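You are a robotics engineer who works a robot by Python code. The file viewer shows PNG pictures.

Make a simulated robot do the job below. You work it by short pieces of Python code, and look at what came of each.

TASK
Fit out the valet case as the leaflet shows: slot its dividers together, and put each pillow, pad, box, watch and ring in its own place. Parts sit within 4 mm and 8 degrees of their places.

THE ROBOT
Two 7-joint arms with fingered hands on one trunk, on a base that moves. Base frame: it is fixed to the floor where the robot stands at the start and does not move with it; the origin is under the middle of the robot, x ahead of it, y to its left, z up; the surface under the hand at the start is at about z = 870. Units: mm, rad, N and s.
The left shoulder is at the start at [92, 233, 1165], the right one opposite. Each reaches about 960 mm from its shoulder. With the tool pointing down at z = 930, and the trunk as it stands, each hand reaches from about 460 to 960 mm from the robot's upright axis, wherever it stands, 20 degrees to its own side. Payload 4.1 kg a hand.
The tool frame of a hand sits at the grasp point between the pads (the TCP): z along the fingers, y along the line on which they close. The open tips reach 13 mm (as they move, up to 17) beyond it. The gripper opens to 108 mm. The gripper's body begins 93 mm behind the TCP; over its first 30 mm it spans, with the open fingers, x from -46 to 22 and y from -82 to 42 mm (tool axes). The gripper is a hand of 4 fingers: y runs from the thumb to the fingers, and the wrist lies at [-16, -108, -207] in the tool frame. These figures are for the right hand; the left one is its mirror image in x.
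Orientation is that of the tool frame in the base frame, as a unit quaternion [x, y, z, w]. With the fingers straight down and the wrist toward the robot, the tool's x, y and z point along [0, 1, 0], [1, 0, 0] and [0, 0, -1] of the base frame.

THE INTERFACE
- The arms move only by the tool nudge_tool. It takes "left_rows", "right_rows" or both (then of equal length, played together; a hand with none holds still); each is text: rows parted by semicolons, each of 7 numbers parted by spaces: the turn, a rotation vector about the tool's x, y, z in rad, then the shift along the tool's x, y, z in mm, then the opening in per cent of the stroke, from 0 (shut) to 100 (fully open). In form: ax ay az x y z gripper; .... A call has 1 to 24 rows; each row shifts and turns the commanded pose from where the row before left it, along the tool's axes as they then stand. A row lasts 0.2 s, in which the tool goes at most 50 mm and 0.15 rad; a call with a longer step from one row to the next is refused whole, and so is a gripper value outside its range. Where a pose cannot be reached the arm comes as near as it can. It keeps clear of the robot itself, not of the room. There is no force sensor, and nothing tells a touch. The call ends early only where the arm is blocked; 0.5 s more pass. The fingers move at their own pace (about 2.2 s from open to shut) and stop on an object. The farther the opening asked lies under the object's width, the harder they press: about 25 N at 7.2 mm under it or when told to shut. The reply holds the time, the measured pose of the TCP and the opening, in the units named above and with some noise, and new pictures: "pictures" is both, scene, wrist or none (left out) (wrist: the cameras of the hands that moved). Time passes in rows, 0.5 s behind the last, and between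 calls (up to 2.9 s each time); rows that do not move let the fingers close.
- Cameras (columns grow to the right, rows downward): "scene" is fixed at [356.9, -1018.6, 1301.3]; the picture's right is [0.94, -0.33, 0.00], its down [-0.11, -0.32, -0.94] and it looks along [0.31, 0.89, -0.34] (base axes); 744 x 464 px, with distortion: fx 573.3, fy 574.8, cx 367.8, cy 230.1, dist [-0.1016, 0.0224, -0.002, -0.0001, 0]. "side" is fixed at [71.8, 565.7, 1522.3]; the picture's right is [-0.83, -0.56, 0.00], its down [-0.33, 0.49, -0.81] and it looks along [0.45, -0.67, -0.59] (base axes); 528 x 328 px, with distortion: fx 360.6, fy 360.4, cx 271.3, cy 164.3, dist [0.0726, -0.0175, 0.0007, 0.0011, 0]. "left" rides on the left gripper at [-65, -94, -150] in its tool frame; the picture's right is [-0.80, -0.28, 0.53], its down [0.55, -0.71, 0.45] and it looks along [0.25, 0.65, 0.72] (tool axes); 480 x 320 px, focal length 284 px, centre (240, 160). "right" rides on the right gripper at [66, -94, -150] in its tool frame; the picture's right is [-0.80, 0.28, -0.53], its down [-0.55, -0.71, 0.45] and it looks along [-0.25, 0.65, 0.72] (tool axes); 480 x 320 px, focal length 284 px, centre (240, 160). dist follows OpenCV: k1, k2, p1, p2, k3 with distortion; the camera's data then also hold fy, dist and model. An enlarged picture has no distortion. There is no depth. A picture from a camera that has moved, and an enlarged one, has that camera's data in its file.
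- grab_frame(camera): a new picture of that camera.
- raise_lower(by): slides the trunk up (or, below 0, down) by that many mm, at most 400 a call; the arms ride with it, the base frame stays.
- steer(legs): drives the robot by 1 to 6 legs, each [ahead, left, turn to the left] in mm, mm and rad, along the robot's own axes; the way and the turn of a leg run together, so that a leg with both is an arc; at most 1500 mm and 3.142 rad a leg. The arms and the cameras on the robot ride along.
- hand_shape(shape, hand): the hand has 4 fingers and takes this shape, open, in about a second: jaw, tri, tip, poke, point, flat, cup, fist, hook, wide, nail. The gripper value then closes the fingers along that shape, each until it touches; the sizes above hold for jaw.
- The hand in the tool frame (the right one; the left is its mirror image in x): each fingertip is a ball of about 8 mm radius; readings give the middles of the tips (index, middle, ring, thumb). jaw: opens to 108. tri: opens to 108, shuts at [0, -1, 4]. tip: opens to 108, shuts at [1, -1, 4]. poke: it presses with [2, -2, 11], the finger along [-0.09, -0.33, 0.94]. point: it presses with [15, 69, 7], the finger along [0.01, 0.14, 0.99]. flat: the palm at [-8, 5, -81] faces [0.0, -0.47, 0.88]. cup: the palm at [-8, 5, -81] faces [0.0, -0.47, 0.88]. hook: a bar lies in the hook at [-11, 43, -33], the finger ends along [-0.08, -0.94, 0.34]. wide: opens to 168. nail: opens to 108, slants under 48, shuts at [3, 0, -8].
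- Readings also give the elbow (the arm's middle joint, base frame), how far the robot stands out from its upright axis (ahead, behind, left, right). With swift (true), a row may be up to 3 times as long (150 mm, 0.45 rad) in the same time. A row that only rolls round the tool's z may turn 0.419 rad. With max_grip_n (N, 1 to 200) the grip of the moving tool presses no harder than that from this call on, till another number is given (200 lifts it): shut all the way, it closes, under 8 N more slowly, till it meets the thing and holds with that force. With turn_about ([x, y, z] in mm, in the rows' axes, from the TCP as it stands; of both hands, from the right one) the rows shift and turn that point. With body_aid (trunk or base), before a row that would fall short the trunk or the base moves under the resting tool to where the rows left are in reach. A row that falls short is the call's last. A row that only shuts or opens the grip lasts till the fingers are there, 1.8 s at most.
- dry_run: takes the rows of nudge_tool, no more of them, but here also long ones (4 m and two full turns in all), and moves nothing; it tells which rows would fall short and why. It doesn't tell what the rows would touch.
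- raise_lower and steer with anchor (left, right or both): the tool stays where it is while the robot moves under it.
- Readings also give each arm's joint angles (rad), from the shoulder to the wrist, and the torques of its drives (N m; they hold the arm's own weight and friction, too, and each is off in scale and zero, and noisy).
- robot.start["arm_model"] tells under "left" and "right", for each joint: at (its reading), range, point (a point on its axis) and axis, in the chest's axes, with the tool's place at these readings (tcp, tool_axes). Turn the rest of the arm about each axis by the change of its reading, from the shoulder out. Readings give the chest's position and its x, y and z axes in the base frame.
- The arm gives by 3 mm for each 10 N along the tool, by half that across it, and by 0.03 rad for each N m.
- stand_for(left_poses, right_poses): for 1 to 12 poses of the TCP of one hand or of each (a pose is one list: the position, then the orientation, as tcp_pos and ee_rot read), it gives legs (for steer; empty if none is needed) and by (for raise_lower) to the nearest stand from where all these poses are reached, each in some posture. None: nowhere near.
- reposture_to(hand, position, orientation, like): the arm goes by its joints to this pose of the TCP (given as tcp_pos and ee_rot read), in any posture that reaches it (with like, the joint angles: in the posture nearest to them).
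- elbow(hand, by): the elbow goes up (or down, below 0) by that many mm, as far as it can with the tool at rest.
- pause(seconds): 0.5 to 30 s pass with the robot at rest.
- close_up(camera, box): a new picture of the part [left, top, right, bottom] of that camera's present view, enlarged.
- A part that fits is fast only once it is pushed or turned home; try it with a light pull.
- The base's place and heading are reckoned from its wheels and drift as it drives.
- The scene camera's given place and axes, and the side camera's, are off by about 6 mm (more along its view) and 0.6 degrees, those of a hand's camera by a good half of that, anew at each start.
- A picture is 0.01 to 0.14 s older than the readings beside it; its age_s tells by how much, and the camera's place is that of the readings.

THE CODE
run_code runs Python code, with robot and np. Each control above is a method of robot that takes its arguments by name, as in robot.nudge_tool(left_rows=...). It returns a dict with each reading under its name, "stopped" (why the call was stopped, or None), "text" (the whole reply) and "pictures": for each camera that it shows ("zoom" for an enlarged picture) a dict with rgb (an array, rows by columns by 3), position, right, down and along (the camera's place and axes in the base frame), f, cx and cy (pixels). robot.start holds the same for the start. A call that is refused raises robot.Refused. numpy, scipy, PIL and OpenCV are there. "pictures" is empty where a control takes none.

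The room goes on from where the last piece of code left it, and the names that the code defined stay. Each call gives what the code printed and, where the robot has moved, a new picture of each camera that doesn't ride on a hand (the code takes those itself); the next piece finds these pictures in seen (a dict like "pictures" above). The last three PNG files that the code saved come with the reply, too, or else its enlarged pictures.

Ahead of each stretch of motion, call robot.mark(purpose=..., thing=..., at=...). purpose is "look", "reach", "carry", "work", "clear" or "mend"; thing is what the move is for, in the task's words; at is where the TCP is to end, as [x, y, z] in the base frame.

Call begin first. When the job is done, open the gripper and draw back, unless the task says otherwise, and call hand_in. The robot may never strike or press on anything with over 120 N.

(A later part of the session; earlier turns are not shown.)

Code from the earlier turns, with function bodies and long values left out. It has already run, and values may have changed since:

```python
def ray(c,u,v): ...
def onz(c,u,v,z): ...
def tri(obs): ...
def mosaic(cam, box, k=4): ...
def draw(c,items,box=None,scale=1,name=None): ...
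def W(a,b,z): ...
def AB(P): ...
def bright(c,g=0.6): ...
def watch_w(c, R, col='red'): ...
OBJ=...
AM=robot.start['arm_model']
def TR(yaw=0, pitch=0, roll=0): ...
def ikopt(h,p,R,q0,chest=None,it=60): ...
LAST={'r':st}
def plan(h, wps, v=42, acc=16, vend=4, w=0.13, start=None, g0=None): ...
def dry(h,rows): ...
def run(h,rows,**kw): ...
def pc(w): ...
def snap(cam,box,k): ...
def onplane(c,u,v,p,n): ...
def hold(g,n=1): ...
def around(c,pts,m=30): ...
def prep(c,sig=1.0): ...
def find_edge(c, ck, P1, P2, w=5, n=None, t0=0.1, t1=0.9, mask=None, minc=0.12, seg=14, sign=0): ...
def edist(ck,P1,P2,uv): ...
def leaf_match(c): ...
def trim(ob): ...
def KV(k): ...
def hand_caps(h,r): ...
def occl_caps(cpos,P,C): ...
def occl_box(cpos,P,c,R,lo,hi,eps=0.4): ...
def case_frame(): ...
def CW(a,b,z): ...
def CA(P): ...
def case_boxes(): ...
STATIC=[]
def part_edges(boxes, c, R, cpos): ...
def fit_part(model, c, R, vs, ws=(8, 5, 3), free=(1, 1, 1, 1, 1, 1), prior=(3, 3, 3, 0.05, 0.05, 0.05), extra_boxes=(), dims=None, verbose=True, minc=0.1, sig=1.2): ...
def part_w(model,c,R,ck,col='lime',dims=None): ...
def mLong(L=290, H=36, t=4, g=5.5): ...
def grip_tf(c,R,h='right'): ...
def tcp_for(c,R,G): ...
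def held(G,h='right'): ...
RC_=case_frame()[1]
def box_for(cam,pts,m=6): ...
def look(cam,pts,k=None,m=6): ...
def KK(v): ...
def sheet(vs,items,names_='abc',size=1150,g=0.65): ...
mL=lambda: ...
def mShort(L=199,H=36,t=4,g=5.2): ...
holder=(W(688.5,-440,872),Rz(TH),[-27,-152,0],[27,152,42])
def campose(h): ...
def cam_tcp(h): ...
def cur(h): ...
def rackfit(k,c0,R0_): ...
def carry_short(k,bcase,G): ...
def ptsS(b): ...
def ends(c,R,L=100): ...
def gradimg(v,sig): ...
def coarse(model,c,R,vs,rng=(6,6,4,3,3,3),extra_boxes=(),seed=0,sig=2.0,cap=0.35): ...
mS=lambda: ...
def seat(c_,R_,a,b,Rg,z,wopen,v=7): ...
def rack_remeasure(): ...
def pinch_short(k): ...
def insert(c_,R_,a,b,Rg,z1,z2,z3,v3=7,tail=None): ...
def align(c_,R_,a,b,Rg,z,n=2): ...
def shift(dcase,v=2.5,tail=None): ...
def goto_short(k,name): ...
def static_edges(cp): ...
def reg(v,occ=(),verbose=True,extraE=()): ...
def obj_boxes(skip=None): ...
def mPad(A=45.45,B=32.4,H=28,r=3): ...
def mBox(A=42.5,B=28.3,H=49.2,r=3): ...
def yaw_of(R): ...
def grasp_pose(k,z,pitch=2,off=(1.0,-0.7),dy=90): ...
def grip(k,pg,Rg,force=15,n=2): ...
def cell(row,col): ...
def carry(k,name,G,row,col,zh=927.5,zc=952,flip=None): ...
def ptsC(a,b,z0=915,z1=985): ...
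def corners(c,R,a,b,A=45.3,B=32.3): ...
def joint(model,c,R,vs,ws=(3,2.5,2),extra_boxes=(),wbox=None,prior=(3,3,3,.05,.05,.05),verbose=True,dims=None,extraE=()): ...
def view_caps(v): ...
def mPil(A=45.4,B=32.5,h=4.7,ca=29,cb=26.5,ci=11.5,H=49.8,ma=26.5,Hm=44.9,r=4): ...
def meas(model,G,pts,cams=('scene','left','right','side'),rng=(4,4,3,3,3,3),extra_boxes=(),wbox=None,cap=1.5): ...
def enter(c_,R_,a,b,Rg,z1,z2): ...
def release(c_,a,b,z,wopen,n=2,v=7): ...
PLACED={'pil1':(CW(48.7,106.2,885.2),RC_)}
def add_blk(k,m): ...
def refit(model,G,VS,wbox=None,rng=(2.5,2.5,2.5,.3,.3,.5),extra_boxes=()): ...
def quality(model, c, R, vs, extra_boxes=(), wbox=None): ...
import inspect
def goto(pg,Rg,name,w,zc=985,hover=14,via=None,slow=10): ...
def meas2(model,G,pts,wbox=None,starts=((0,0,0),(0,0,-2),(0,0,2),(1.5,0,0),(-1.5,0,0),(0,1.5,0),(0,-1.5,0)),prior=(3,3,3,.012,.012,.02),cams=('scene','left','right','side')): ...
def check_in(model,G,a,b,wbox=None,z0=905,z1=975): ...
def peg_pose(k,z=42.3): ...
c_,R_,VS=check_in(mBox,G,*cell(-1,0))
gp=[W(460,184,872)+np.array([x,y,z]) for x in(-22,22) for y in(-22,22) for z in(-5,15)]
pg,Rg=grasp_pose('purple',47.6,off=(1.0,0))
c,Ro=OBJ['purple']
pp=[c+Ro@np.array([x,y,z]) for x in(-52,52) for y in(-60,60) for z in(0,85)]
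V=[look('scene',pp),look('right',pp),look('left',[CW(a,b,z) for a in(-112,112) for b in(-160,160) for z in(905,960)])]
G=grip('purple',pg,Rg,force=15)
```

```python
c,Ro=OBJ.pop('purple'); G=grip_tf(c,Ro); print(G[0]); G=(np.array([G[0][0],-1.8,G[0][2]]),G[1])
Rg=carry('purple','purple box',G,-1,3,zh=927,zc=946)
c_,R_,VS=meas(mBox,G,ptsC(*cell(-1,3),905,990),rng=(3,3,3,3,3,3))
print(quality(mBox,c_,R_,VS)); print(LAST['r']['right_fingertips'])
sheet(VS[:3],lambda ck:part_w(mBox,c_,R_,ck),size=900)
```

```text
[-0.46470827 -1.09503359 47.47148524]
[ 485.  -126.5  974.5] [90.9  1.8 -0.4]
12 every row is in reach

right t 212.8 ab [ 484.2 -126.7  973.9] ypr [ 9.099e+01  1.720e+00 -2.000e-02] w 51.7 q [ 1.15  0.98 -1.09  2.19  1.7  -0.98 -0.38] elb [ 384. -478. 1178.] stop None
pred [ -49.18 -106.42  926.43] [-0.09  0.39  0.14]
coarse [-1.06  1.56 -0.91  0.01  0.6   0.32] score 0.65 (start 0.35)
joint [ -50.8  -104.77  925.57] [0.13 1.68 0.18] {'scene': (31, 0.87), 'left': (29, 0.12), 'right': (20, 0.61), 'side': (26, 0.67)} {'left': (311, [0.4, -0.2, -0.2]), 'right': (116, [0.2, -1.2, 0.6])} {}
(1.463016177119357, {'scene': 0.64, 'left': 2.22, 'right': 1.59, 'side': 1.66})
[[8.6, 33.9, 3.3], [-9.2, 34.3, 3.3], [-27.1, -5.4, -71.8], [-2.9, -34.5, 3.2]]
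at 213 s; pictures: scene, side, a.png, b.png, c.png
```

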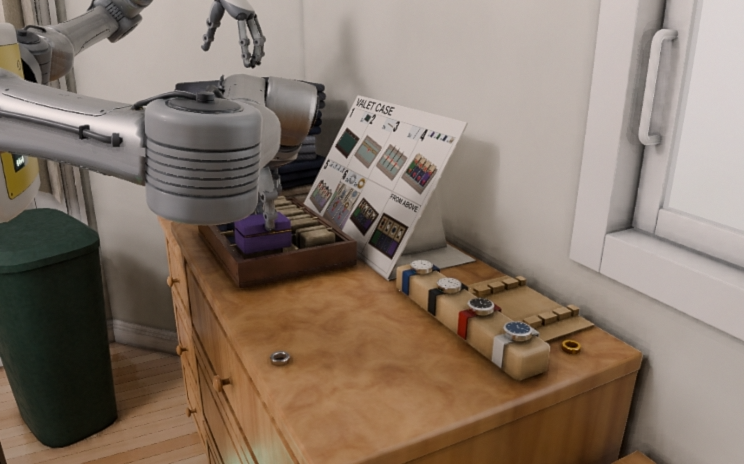

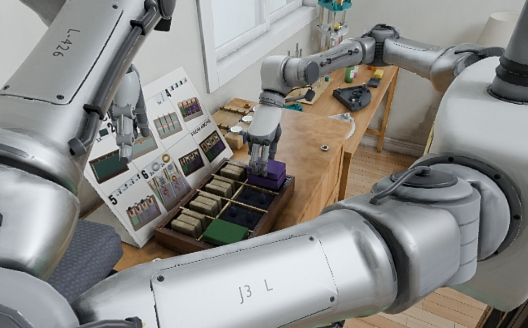

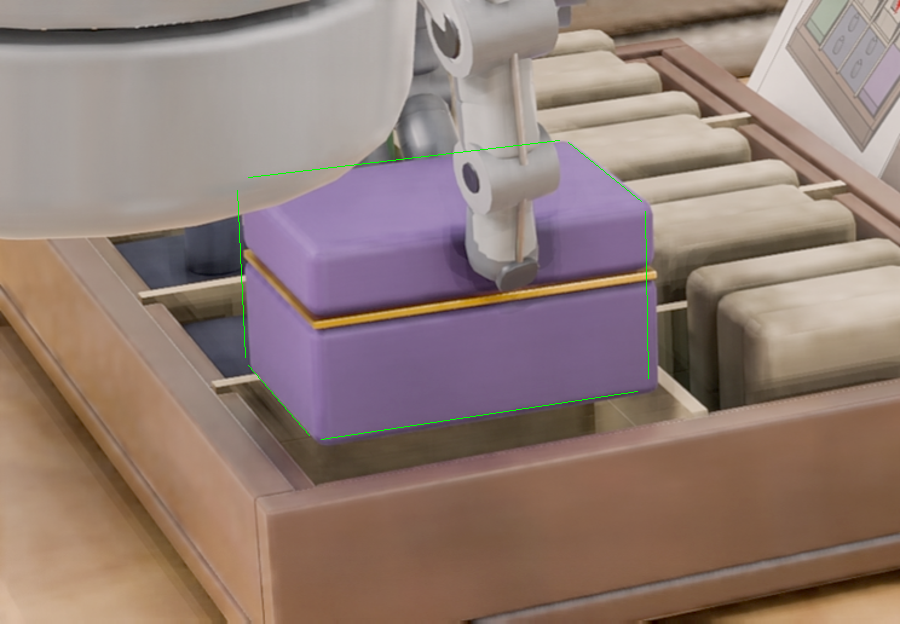

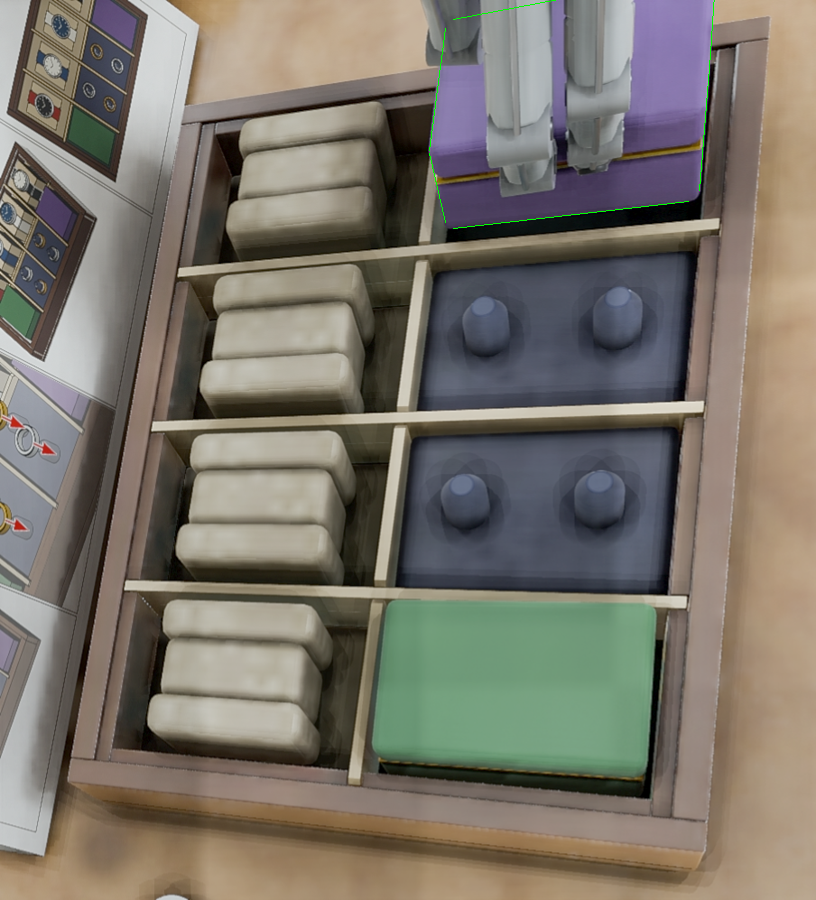

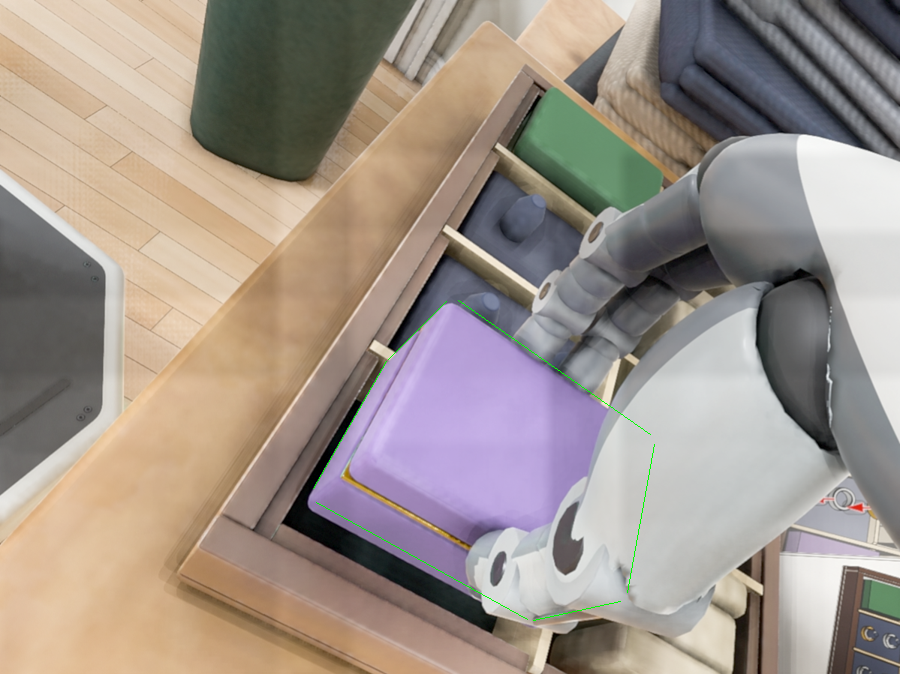

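```python
c,R=held(G)
for d0 in (dict(A=42.7,B=29.0,H=49.4),dict(A=43,B=29.5,H=49.5)):
    c1,R1,dd=joint(mBox,c+RC_@np.array([-0.5,0.5,-0.5]),R,VS,ws=(4,3,2),prior=(3,3,3,.01,.01,.01),dims=d0)
    print(quality(lambda:mBox(**dd),c1,R1,VS))
sheet(VS[:3],lambda ck:part_w(mBox,c1,R1,ck,dims=dd),size=900)
```

```text
joint [ -49.98 -107.02  925.44] [-2.79  1.18  0.33] {'scene': (29, 0.34), 'left': (28, 0.18), 'right': (30, 0.37), 'side': (27, 0.44)} {'left': (311, [0.2, -0.1, -0.2]), 'right': (114, [0.0, -1.6, 0.4])} {'A': 43.3, 'B': 29.29, 'H': 47.97}
(1.7550839448330027, {'scene': 0.78, 'left': 2.33, 'right': 2.84, 'side': 1.6})
joint [ -50.11 -106.84  925.69] [-2.28  1.17  0.39] {'scene': (31, 0.3), 'left': (29, 0.14), 'right': (26, 0.43), 'side': (24, 0.44)} {'left': (311, [0.3, -0.2, -0.2]), 'right': (113, [-0.0, -1.0, 0.6])} {'A': 43.22, 'B': 29.5, 'H': 48.73}
(1.6501633735122159, {'scene': 0.86, 'left': 2.3, 'right': 2.51, 'side': 1.38})
at 213 s; pictures: a.png, b.png, c.png
```

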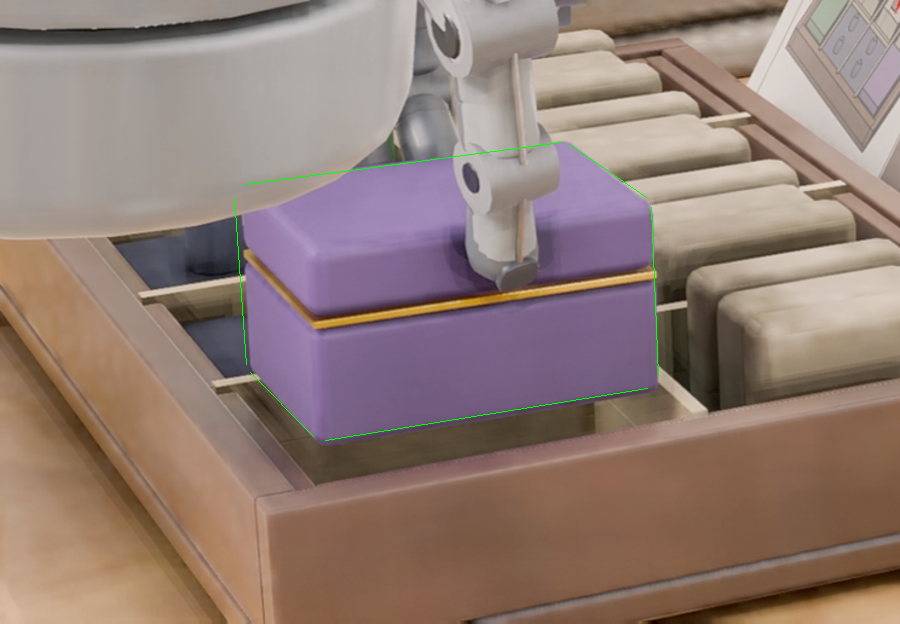

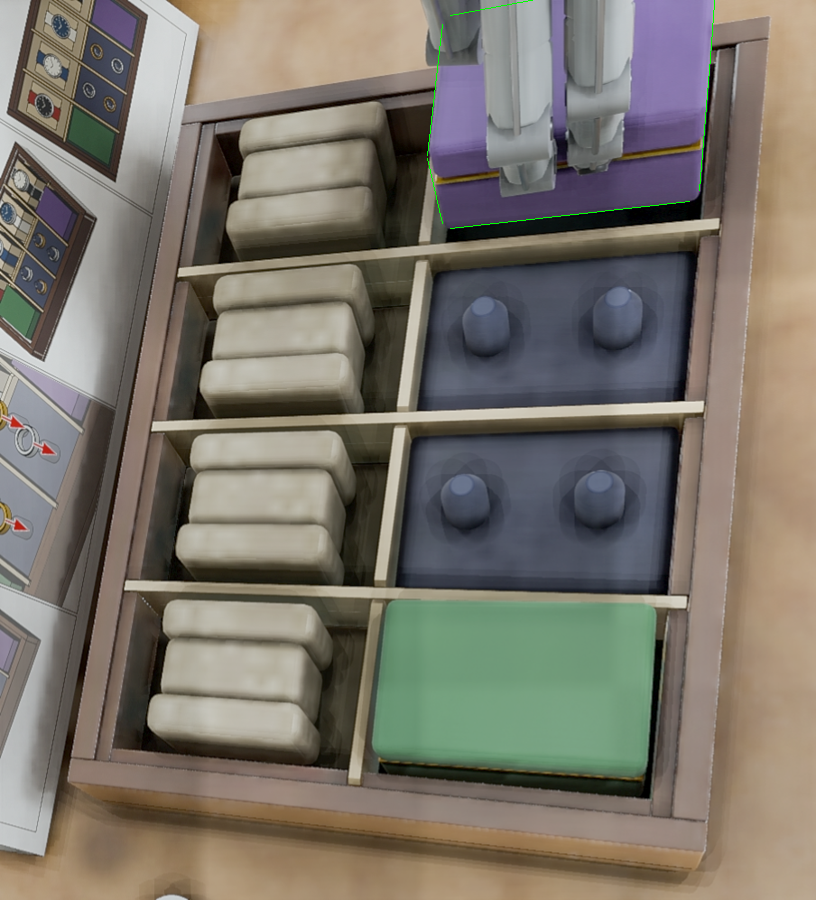

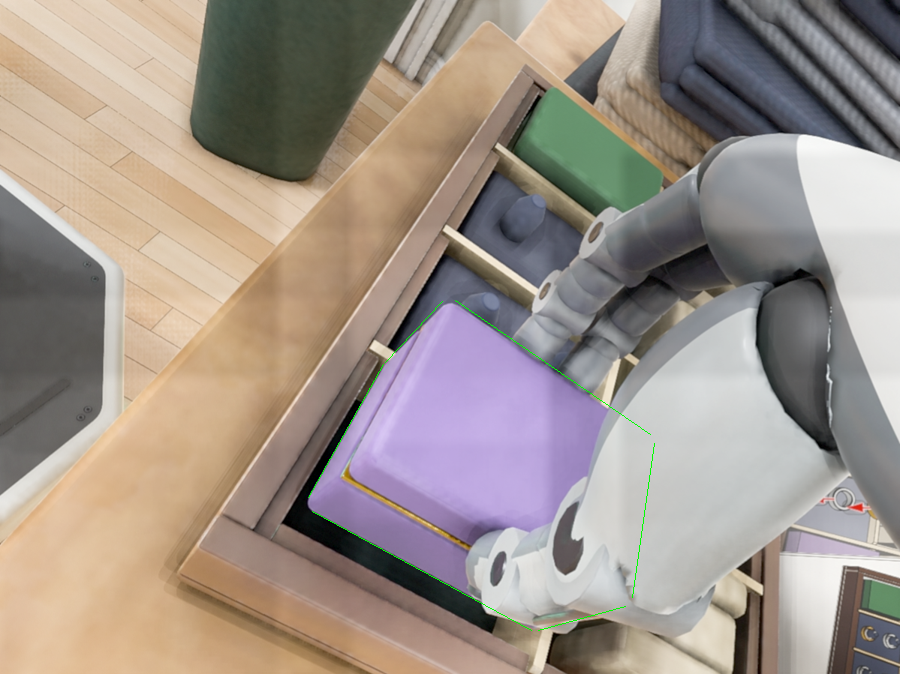

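```python
p,R=cur('right')
rows,_,_=plan('right',[dict(p=p+RC_@np.array([1.3,-0.3,-2.5]),R=R,r=1,v=3),dict(p=p+RC_@np.array([1.3,-0.3,-12]),r=0,v=4),dict(p=p+RC_@np.array([1.3,-0.3,-39.6]),v=8)],vend=2)
run('right',rows)
c,R=held(G); print(CA(c))
pp=ptsC(*cell(-1,3),905,975)
V=[look('scene',pp),look('left',pp),snap('right',[0,20,400,320],3)]
sheet(V,lambda ck:part_w(mBox,CW(-48.5,-106.5,886),RC_,ck),size=800)
```

```text
right t 214.9 ab [ 485.4 -125.7  934.8] ypr [9.099e+01 1.850e+00 8.000e-02] w 51.7 q [ 1.09  0.95 -1.13  2.17  1.62 -0.95 -0.41] elb [ 380. -475. 1155.] stop None
[ -48.07468861 -105.87096066  887.4542453 ]
at 215 s; pictures: scene, side, a.png, b.png, c.png
```

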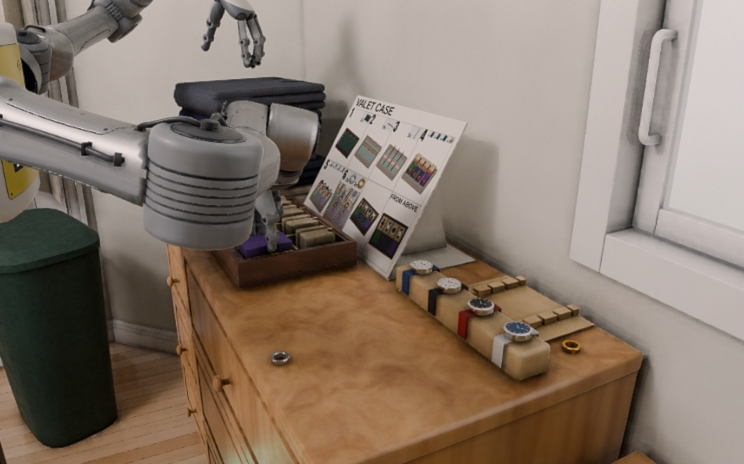

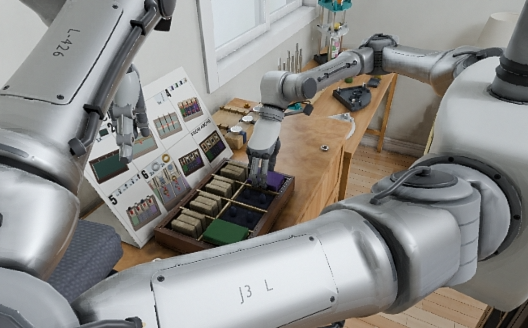

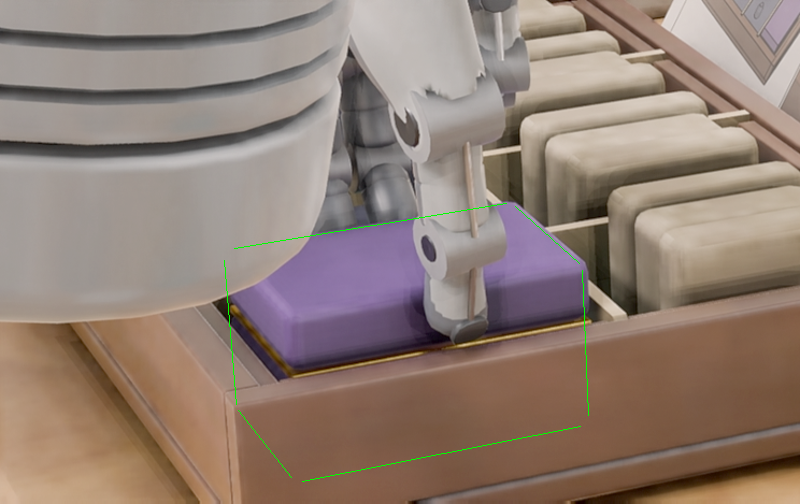

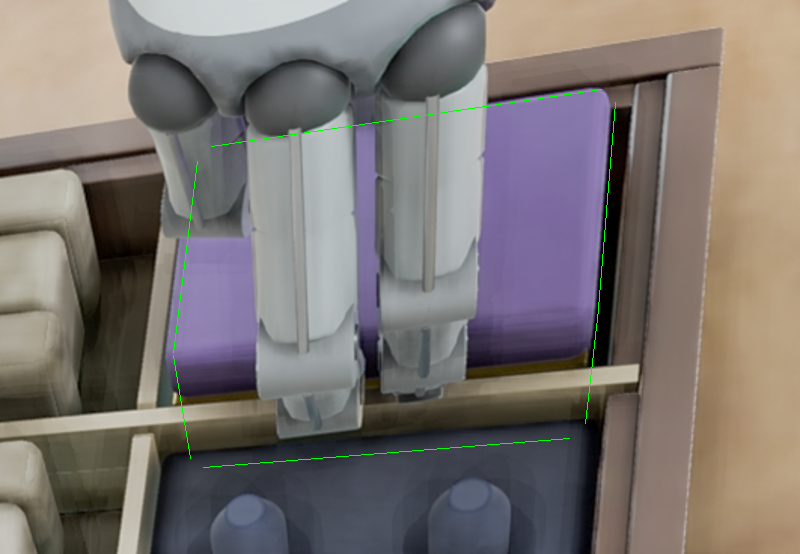

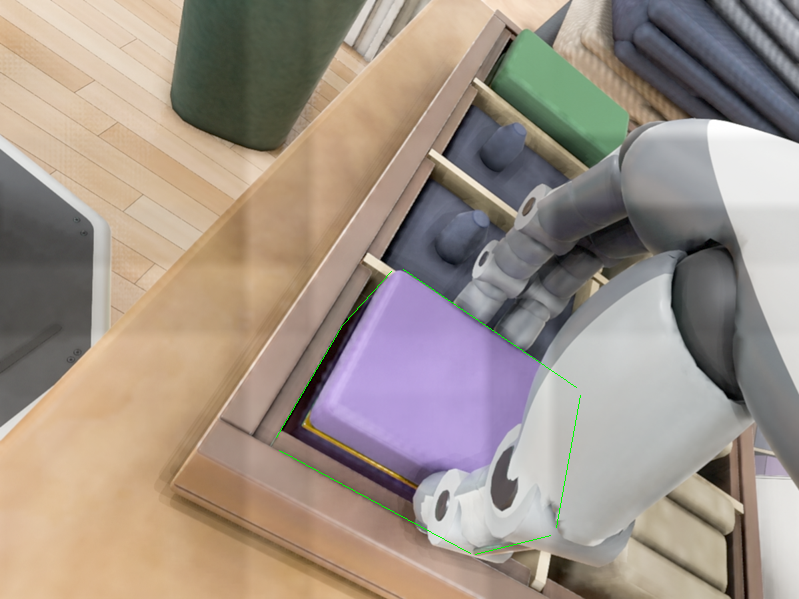

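```python
shift([[-0.3,0,-0.7]],v=2,tail=hold(pc(62),2))
PLACED['purple']=(CW(-48.5,-106.5,885.2),RC_.copy()); add_blk('purple',mBox)
print([(AB(b[0]).round(0),b[2],b[3]) for b in STATIC], holder)
v1=snap('right',[140,60,400,320],4); draw(bright(KK(v1),0.8),[],name='a.png',scale=1)
lp=[W(a,b,z) for a in(630,800) for b in(-370,-240) for z in(872,1050)]
v2=look('scene',lp); draw(bright(KK(v2),0.8),[],name='b.png',scale=1)
v3=look('left',[W(a,b,z) for a in(630,800) for b in(-370,-200) for z in(872,1000)]); draw(bright(KK(v3),0.8),[],name='c.png',scale=1)
print([v['rgb'].shape for v in(v1,v2,v3)])
```

```text
right t 217.3 ab [ 485.3 -127.9  932.4] ypr [ 9.099e+01  1.720e+00 -2.000e-02] w 62.6 q [ 1.09  0.95 -1.13  2.17  1.62 -0.95 -0.41] elb [ 383. -478. 1152.] stop None
[(array([533., -20., 885.]), [-2, -144.5, 0], [2, 144.5, 36]), (array([532.,  51., 885.]), [-2, -100, 0], [2, 100, 36]), (array([534., -20., 885.]), [-2, -100, 0], [2, 100, 36]), (array([535., -91., 885.]), [-2, -100, 0], [2, 100, 36])] (array([ 744.80523421, -336.0021028 ,  872.        ]), array([[ 0.98952579, -0.1443562 ,  0.        ],
       [ 0.1443562 ,  0.98952579,  0.        ],
       [ 0.        ,  0.        ,  1.        ]]), [-27, -152, 0], [27, 152, 42])
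[(1039, 1039, 3), (925, 879, 3), (319, 597, 3)]
at 217 s; pictures: scene, side, a.png, b.png, c.png
```

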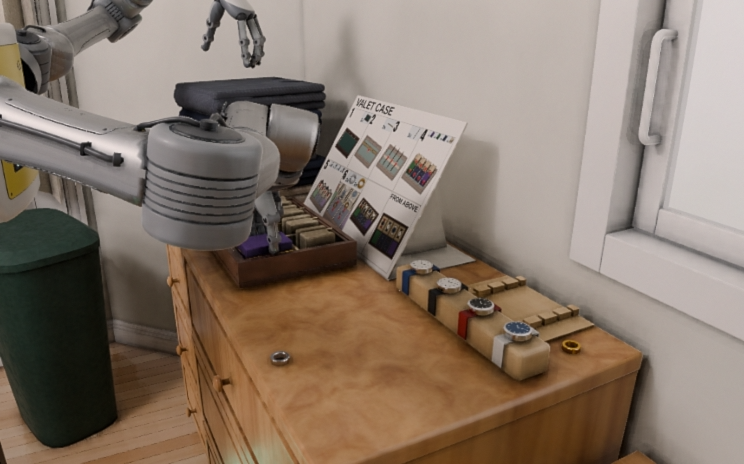

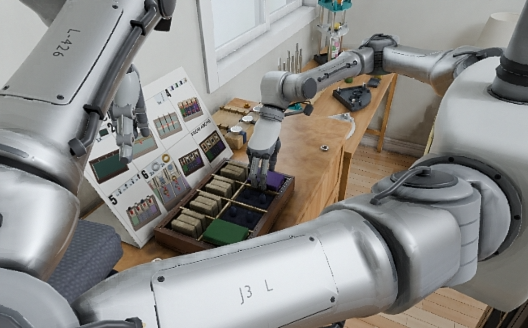

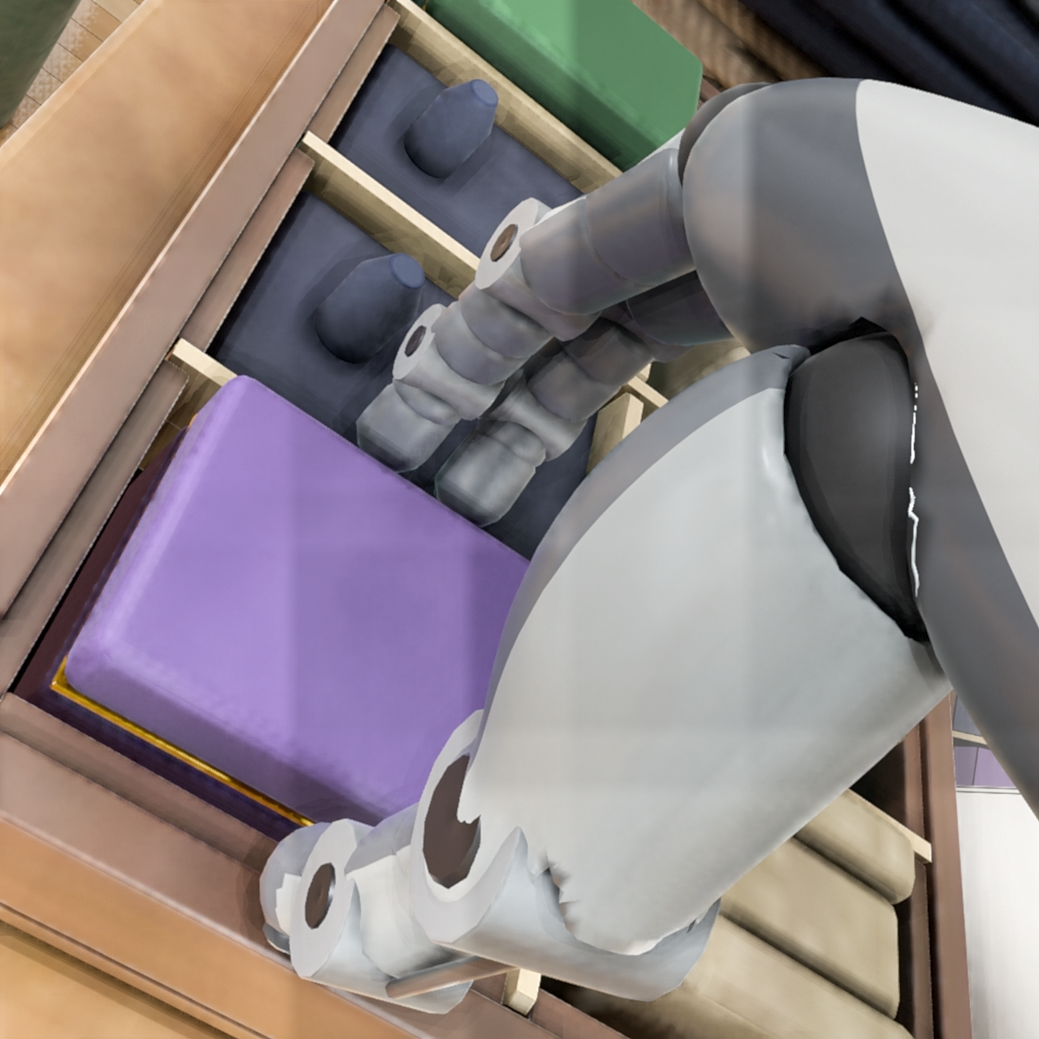

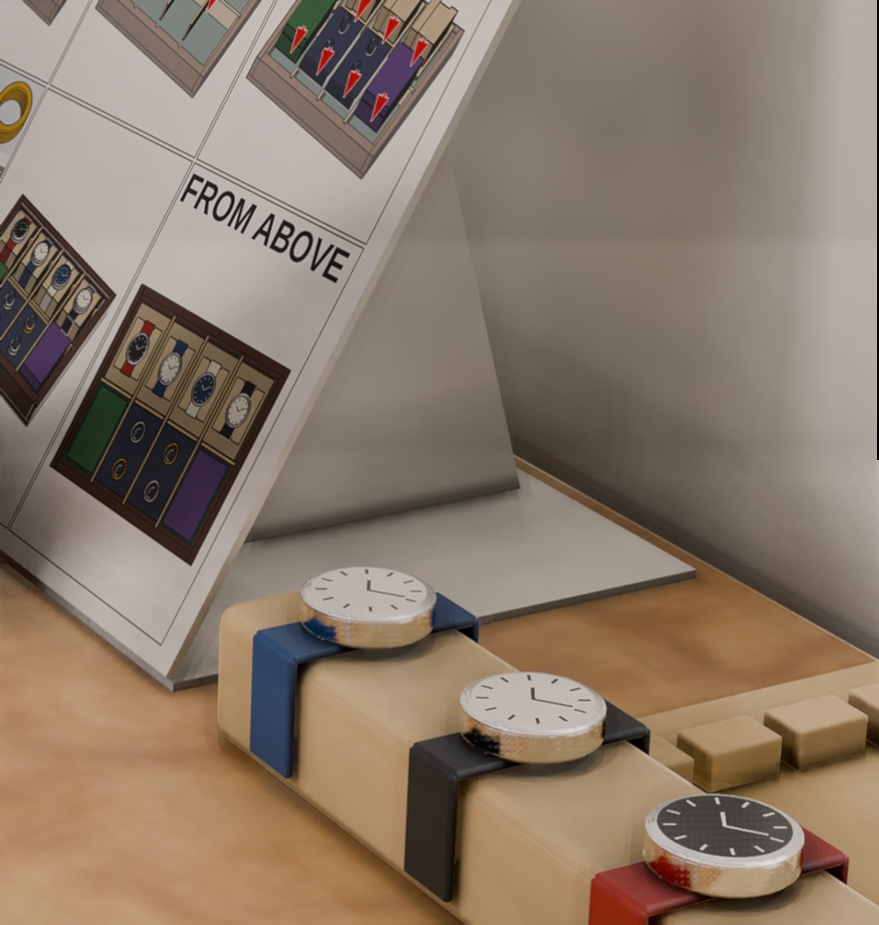

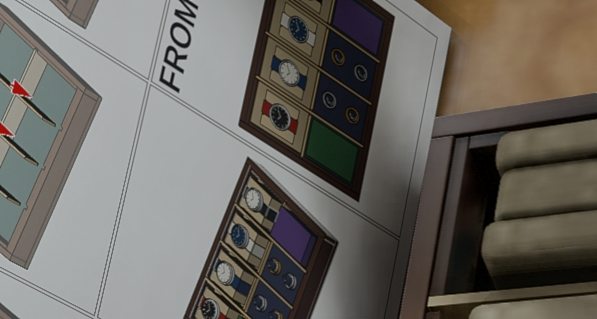

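```python
k1,k2,k3=KK(v1),KK(v2),KK(v3); p,R=cur('right')
for nm,(u,v),x in (('PIP',(505,243),17),('DIP',(416,340),17),('thIP',(320,895),6),('thMP',(452,820),9)):
    print(nm,(R.T@(onplane(k1,u,v,p+R[:,0]*x,R[:,0])-p)).round(1))
print('corner',AB(onz(k2,172,690,872)),AB(onz(k2,695,576,872)),AB(onz(k2,165,675,876)))
P,e=tri([(k2,165,675),(k3,451,29)]); print(AB(P),e)
# right edge: planes from two views
n1=np.cross(ray(k2,165,675),ray(k2,514,0)); n2=np.cross(ray(k3,451,29),ray(k3,415,0)); d=np.cross(n1,n2); d/=d[2]; print('edge dir per z',AB(P+d)-AB(P))
print('holder end',AB(onz(k2,222,738,872)))
for k in('wB','wK','wR','wW'):
    c,Ro=OBJ[k]; print(k,AB(c).round(1),round(yaw_of(Ro),1))
```

```text
PIP [ 17.   55.8 -34. ]
DIP [17.  48.8 -9.8]
thIP [  6.  -49.6 -21.3]
thMP [  9.  -47.7 -52.4]
corner [ 666.47805064 -255.22455144  872.        ] [ 855.8374254  -255.98095763  872.        ] [ 665.45222499 -252.7296487   876.        ]
[ 663.98218503 -255.4667238   877.50007691] [0.1, 0.1]
edge dir per z [ 0.5590728  -0.03029526  1.        ]
holder end [ 663.46518055 -289.49048239  872.        ]
wB [ 688.4 -324.   925.5] 0.0
wK [ 688.4 -401.   925.5] 0.0
wR [ 688.5 -478.4  925.5] 0.0
wW [ 688.5 -556.   925.5] 0.0
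at 217 s; pictures: none, as the robot has not moved
```

```python
q0=np.array(LAST['r']['right_joints']) if 'right_joints' in LAST['r'] else None
print([k for k in LAST['r'].keys()]); print(np.array(AM['right']['range']).round(2))
```

```text
['stopped', 'text', 't', 'left_tcp_pos', 'left_ee_rot', 'left_grip_width', 'left_shape', 'left_fingertips', 'left_joint angles', 'left_joint torques', 'left_elbow', 'right_tcp_pos', 'right_ee_rot', 'right_grip_width', 'right_shape', 'right_fingertips', 'right_joint angles', 'right_joint torques', 'right_elbow', "right joints allow a turn about the tool's z of", 'trunk travel left (down, up)', 'robot x, y, heading', 'stands out', 'chest position', 'chest axes', 'pictures']
[[-1.15  2.97]
 [-0.4   2.57]
 [-2.57  2.57]
 [ 0.03  2.51]
 [-2.86  2.86]
 [-2.01  2.01]
 [-3.    3.  ]]
at 217 s; pictures: none, as the robot has not moved
```

```python
q0=np.array(LAST['r']['right_joint angles'])
def try_pose(pg,Rg,zc=1000):
    p,R=cur('right'); rows,_,_=plan('right',[dict(p=np.array([p[0],p[1],985]),r=25),dict(p=np.array([pg[0],pg[1],zc]),R=Rg,r=0),dict(p=pg)],v=48,w=0.145,acc=60)
    return dry('right',rows)['text'][:110]
for k,ys in (('wB',(105,115)),('wK',(75,90)),('wR',(60,70,80)),('wW',(50,55,60,65))):
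    c,Ro=OBJ[k]
    for y in ys:
        pg=np.array([c[0],c[1],926.3]); q,e1,e2,m=ikopt('right',pg,TR(y,2),q0,it=30)
        print(k,y,q.round(2),round(e1,1),try_pose(pg,TR(y,2)))
```

```text
wB 105 [ 1.29  0.64 -1.04  0.77  2.04 -1.61 -1.62] 0.0 every row is in reach
right fingertips at the last pose, as now bent (base frame): [[704.0, -189.0, 923.0], [7
wB 115 [ 1.36  0.51 -1.06  0.49  2.01 -1.77 -1.88] 0.0 every row is in reach
right fingertips at the last pose, as now bent (base frame): [[698.0, -194.0, 923.0], [7
wK 75 [ 1.11  0.86 -0.87  1.05  1.91 -1.34 -1.17] 0.0 every row is in reach
right fingertips at the last pose, as now bent (base frame): [[734.0, -258.0, 923.0], [7
wK 90 [ 1.22  0.75 -0.92  0.77  1.98 -1.55 -1.5 ] 0.0 every row is in reach
right fingertips at the last pose, as now bent (base frame): [[724.0, -260.0, 923.0], [7
wR 60 [ 1.06  0.93 -0.8   1.01  1.87 -1.27 -1.06] 0.0 every row is in reach
right fingertips at the last pose, as now bent (base frame): [[756.0, -335.0, 923.0], [7
wR 70 [ 1.13  0.85 -0.8   0.81  1.89 -1.42 -1.29] 0.0 every row is in reach
right fingertips at the last pose, as now bent (base frame): [[749.0, -334.0, 923.0], [7
wR 80 [ 1.23  0.69 -0.67  0.45  1.74 -1.63 -1.59] 0.0 every row is in reach
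right fingertips at the last pose, as now bent (base frame): [[742.0, -335.0, 923.0], [7
wW 50 [ 1.07  0.92 -0.73  0.79  1.82 -1.29 -1.1 ] 0.0 every row is in reach
right fingertips at the last pose, as now bent (base frame): [[774.0, -413.0, 923.0], [7
wW 55 [ 1.12  0.86 -0.69  0.63  1.79 -1.39 -1.25] 0.0 every row is in reach
right fingertips at the last pose, as now bent (base frame): [[770.0, -412.0, 923.0], [7
wW 60 [ 1.21  0.74 -0.49  0.35  1.58 -1.52 -1.45] 5.1 every row is in reach
right fingertips at the last pose, as now bent (base frame): [[767.0, -411.0, 923.0], [7
wW 65 [ 1.24  0.72 -0.5   0.28  1.58 -1.58 -1.55] 14.8 right hand would fall short: row 12, 13 (row 12: the arm is stretched; short by 4.0 mm and 0.0 rad; no clear p
at 217 s; pictures: scene, side
```

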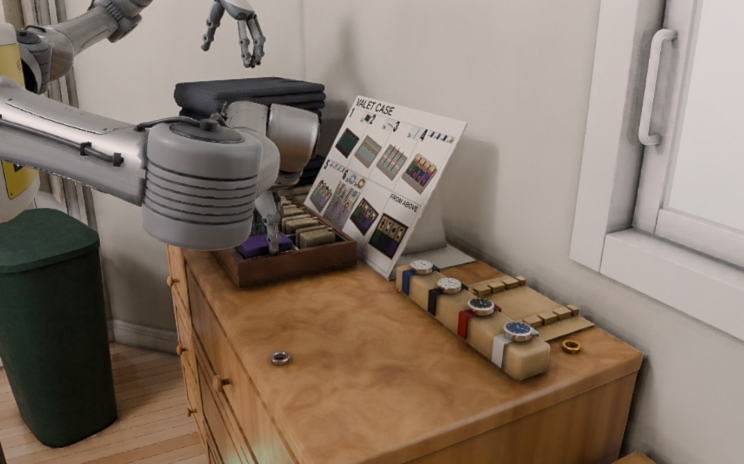

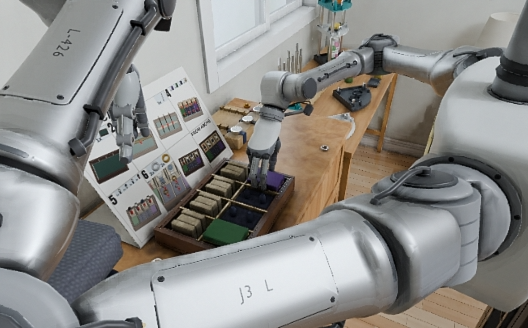

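```python
def watch_pose(k,y,z=926.3):
    c,Ro=OBJ[k]; return np.array([c[0],c[1],z])+TR(y)@np.array([0.5,0,0]),TR(y,2)
pg,Rg=watch_pose('wK',85)
ok=goto(pg,Rg,'black-strap watch',46,zc=980,hover=17)
c,Ro=OBJ['wK']; pp=[c+Ro@np.array([x,y,z]) for x in(-40,40) for y in(-40,40) for z in(-50,25)]
V=[look('scene',pp),look('right',pp,k=5),look('side',pp)]
sheet(V,lambda ck:watch_w(c,Ro,'lime'),size=1000,g=0.9); print([v['rgb'].shape for v in V])
```

```text
15 every row is in reach

right t 221.4 ab [ 686.9 -401.8  943.3] ypr [8.525e+01 2.180e+00 5.000e-02] w 46.9 q [ 1.22  0.86 -0.98  0.97  2.05 -1.44 -1.34] elb [ 414. -436. 1179.] stop None
err [ 0.3 -1.1  0.1]
[(524, 745, 3), (937, 912, 3), (327, 528, 3)]
at 221 s; pictures: scene, side, a.png, b.png, c.png
```

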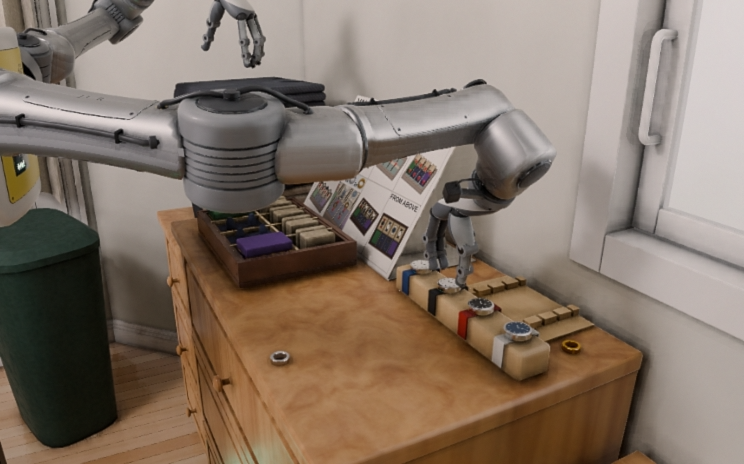

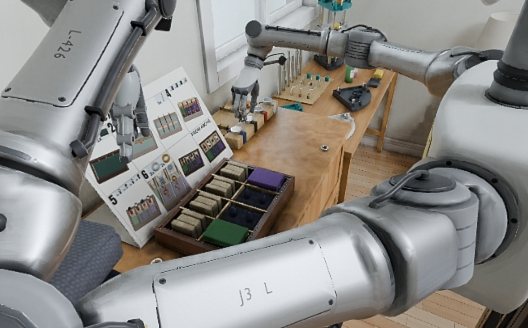

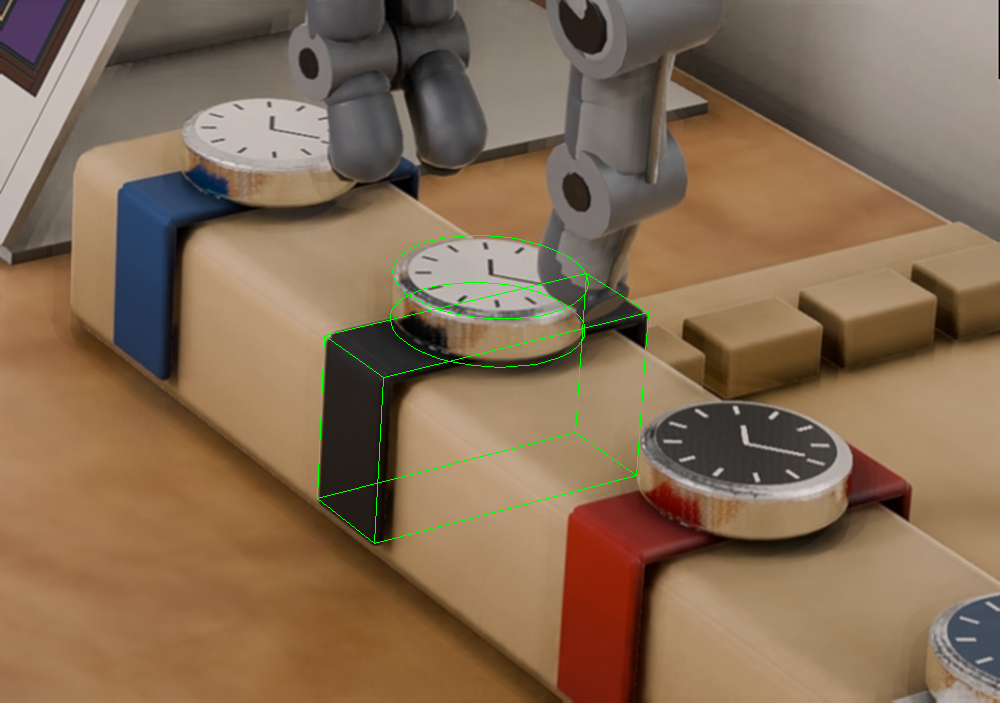

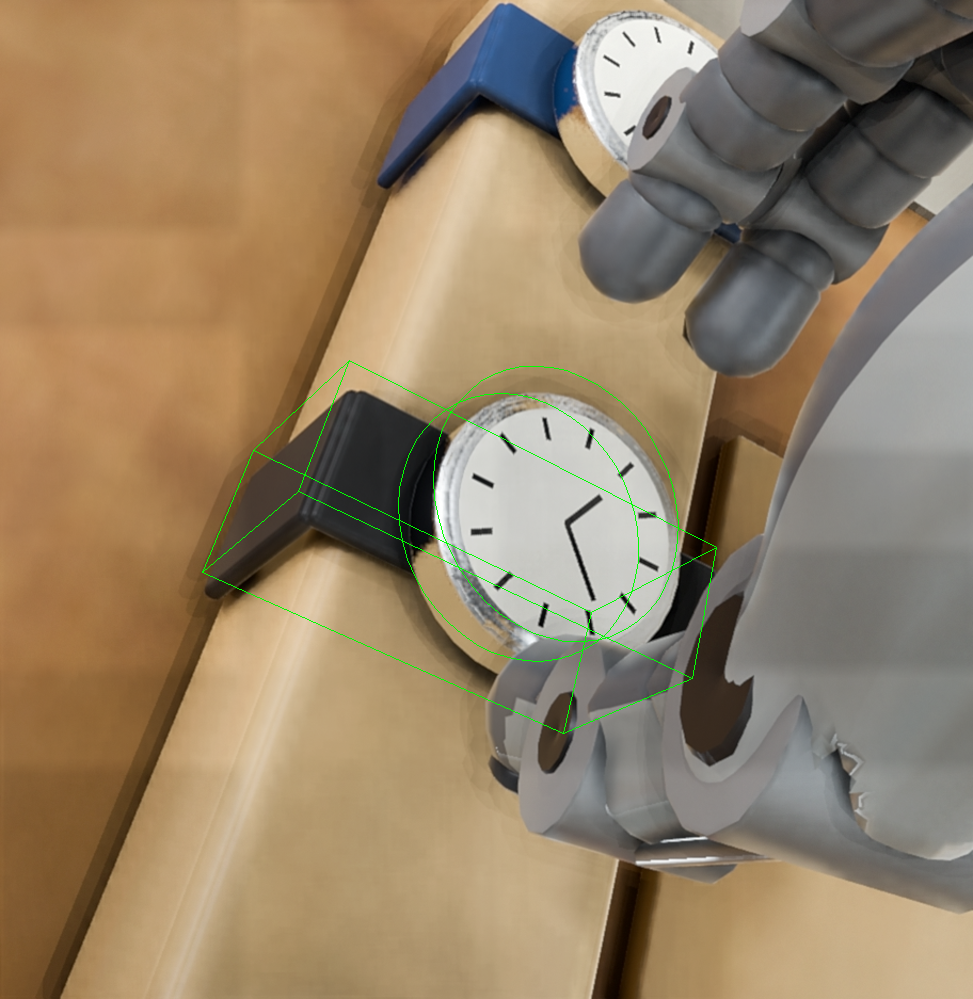

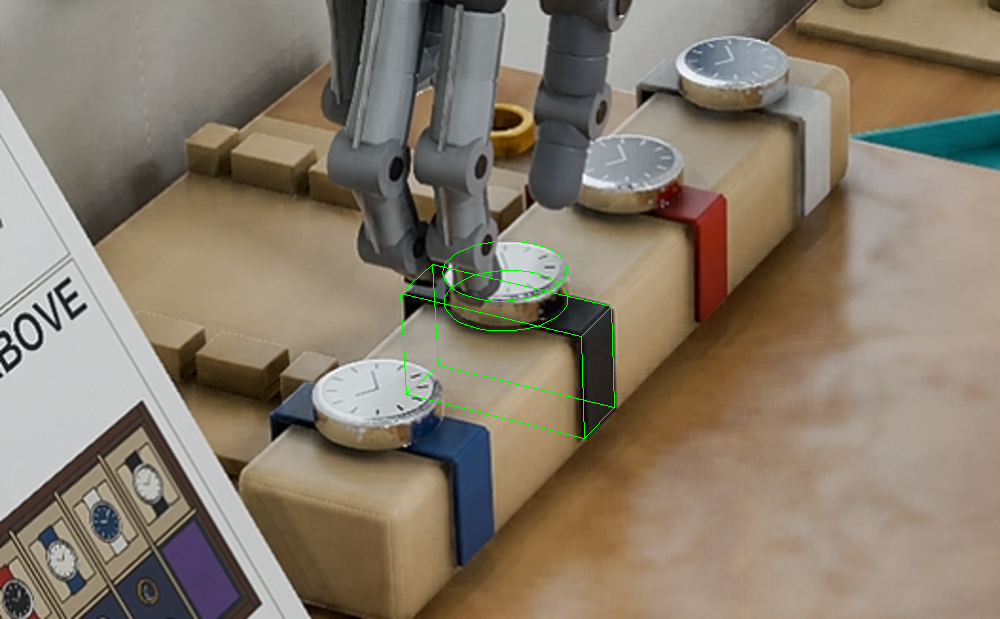

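```python
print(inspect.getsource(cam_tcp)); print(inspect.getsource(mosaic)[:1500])
p,R=cur('right'); ft=np.array(LAST['r']['right_fingertips']); TP=p+ft@R.T
print(AB(p).round(2),[AB(t).round(1) for t in TP])
def tipw(TP,col='red',r=7): return [('ball',TP[i],r,col) for i in(0,1,3)]
sheet(V,lambda ck:watch_w(c,Ro,'lime')+tipw(TP),size=1000,g=0.9)
print((R.T@(KK(V[1])['position']-p)).round(2),(R.T@(V[1]['position']-p)).round(2))
```

```text
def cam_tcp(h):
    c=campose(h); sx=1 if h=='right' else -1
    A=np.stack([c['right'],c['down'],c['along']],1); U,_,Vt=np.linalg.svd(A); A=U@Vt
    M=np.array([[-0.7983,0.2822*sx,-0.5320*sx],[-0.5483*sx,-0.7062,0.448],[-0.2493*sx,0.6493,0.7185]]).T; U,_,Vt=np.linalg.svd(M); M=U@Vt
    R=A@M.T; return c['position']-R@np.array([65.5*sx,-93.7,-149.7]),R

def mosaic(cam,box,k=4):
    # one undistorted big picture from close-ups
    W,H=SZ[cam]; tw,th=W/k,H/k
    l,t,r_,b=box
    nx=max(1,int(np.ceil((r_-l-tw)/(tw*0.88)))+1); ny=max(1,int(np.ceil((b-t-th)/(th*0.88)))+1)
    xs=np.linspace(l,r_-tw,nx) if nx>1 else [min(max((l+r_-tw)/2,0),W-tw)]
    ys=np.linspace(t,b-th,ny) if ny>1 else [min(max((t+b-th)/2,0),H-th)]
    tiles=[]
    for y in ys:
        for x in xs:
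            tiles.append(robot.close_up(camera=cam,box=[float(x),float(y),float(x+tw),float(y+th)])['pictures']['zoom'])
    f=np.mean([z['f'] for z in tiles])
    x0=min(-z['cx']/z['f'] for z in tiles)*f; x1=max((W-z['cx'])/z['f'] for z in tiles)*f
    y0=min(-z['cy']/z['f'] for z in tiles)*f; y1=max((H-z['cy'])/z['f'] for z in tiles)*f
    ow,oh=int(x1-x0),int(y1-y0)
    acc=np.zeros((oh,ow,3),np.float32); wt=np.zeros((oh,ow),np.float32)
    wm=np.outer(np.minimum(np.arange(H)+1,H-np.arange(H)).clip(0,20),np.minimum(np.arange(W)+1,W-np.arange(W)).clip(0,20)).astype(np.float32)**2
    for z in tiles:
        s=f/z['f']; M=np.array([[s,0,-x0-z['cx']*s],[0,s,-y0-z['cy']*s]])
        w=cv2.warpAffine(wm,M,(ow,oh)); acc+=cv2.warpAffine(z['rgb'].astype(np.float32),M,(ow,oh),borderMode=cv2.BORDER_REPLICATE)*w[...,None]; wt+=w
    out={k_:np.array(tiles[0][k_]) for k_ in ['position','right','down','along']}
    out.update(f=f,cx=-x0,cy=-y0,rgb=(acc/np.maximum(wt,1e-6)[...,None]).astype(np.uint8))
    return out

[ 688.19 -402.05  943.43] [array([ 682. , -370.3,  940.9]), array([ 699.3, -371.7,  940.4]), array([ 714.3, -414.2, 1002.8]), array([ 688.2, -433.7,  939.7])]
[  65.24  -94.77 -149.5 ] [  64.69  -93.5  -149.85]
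at 221 s; pictures: a.png, b.png, c.png
```

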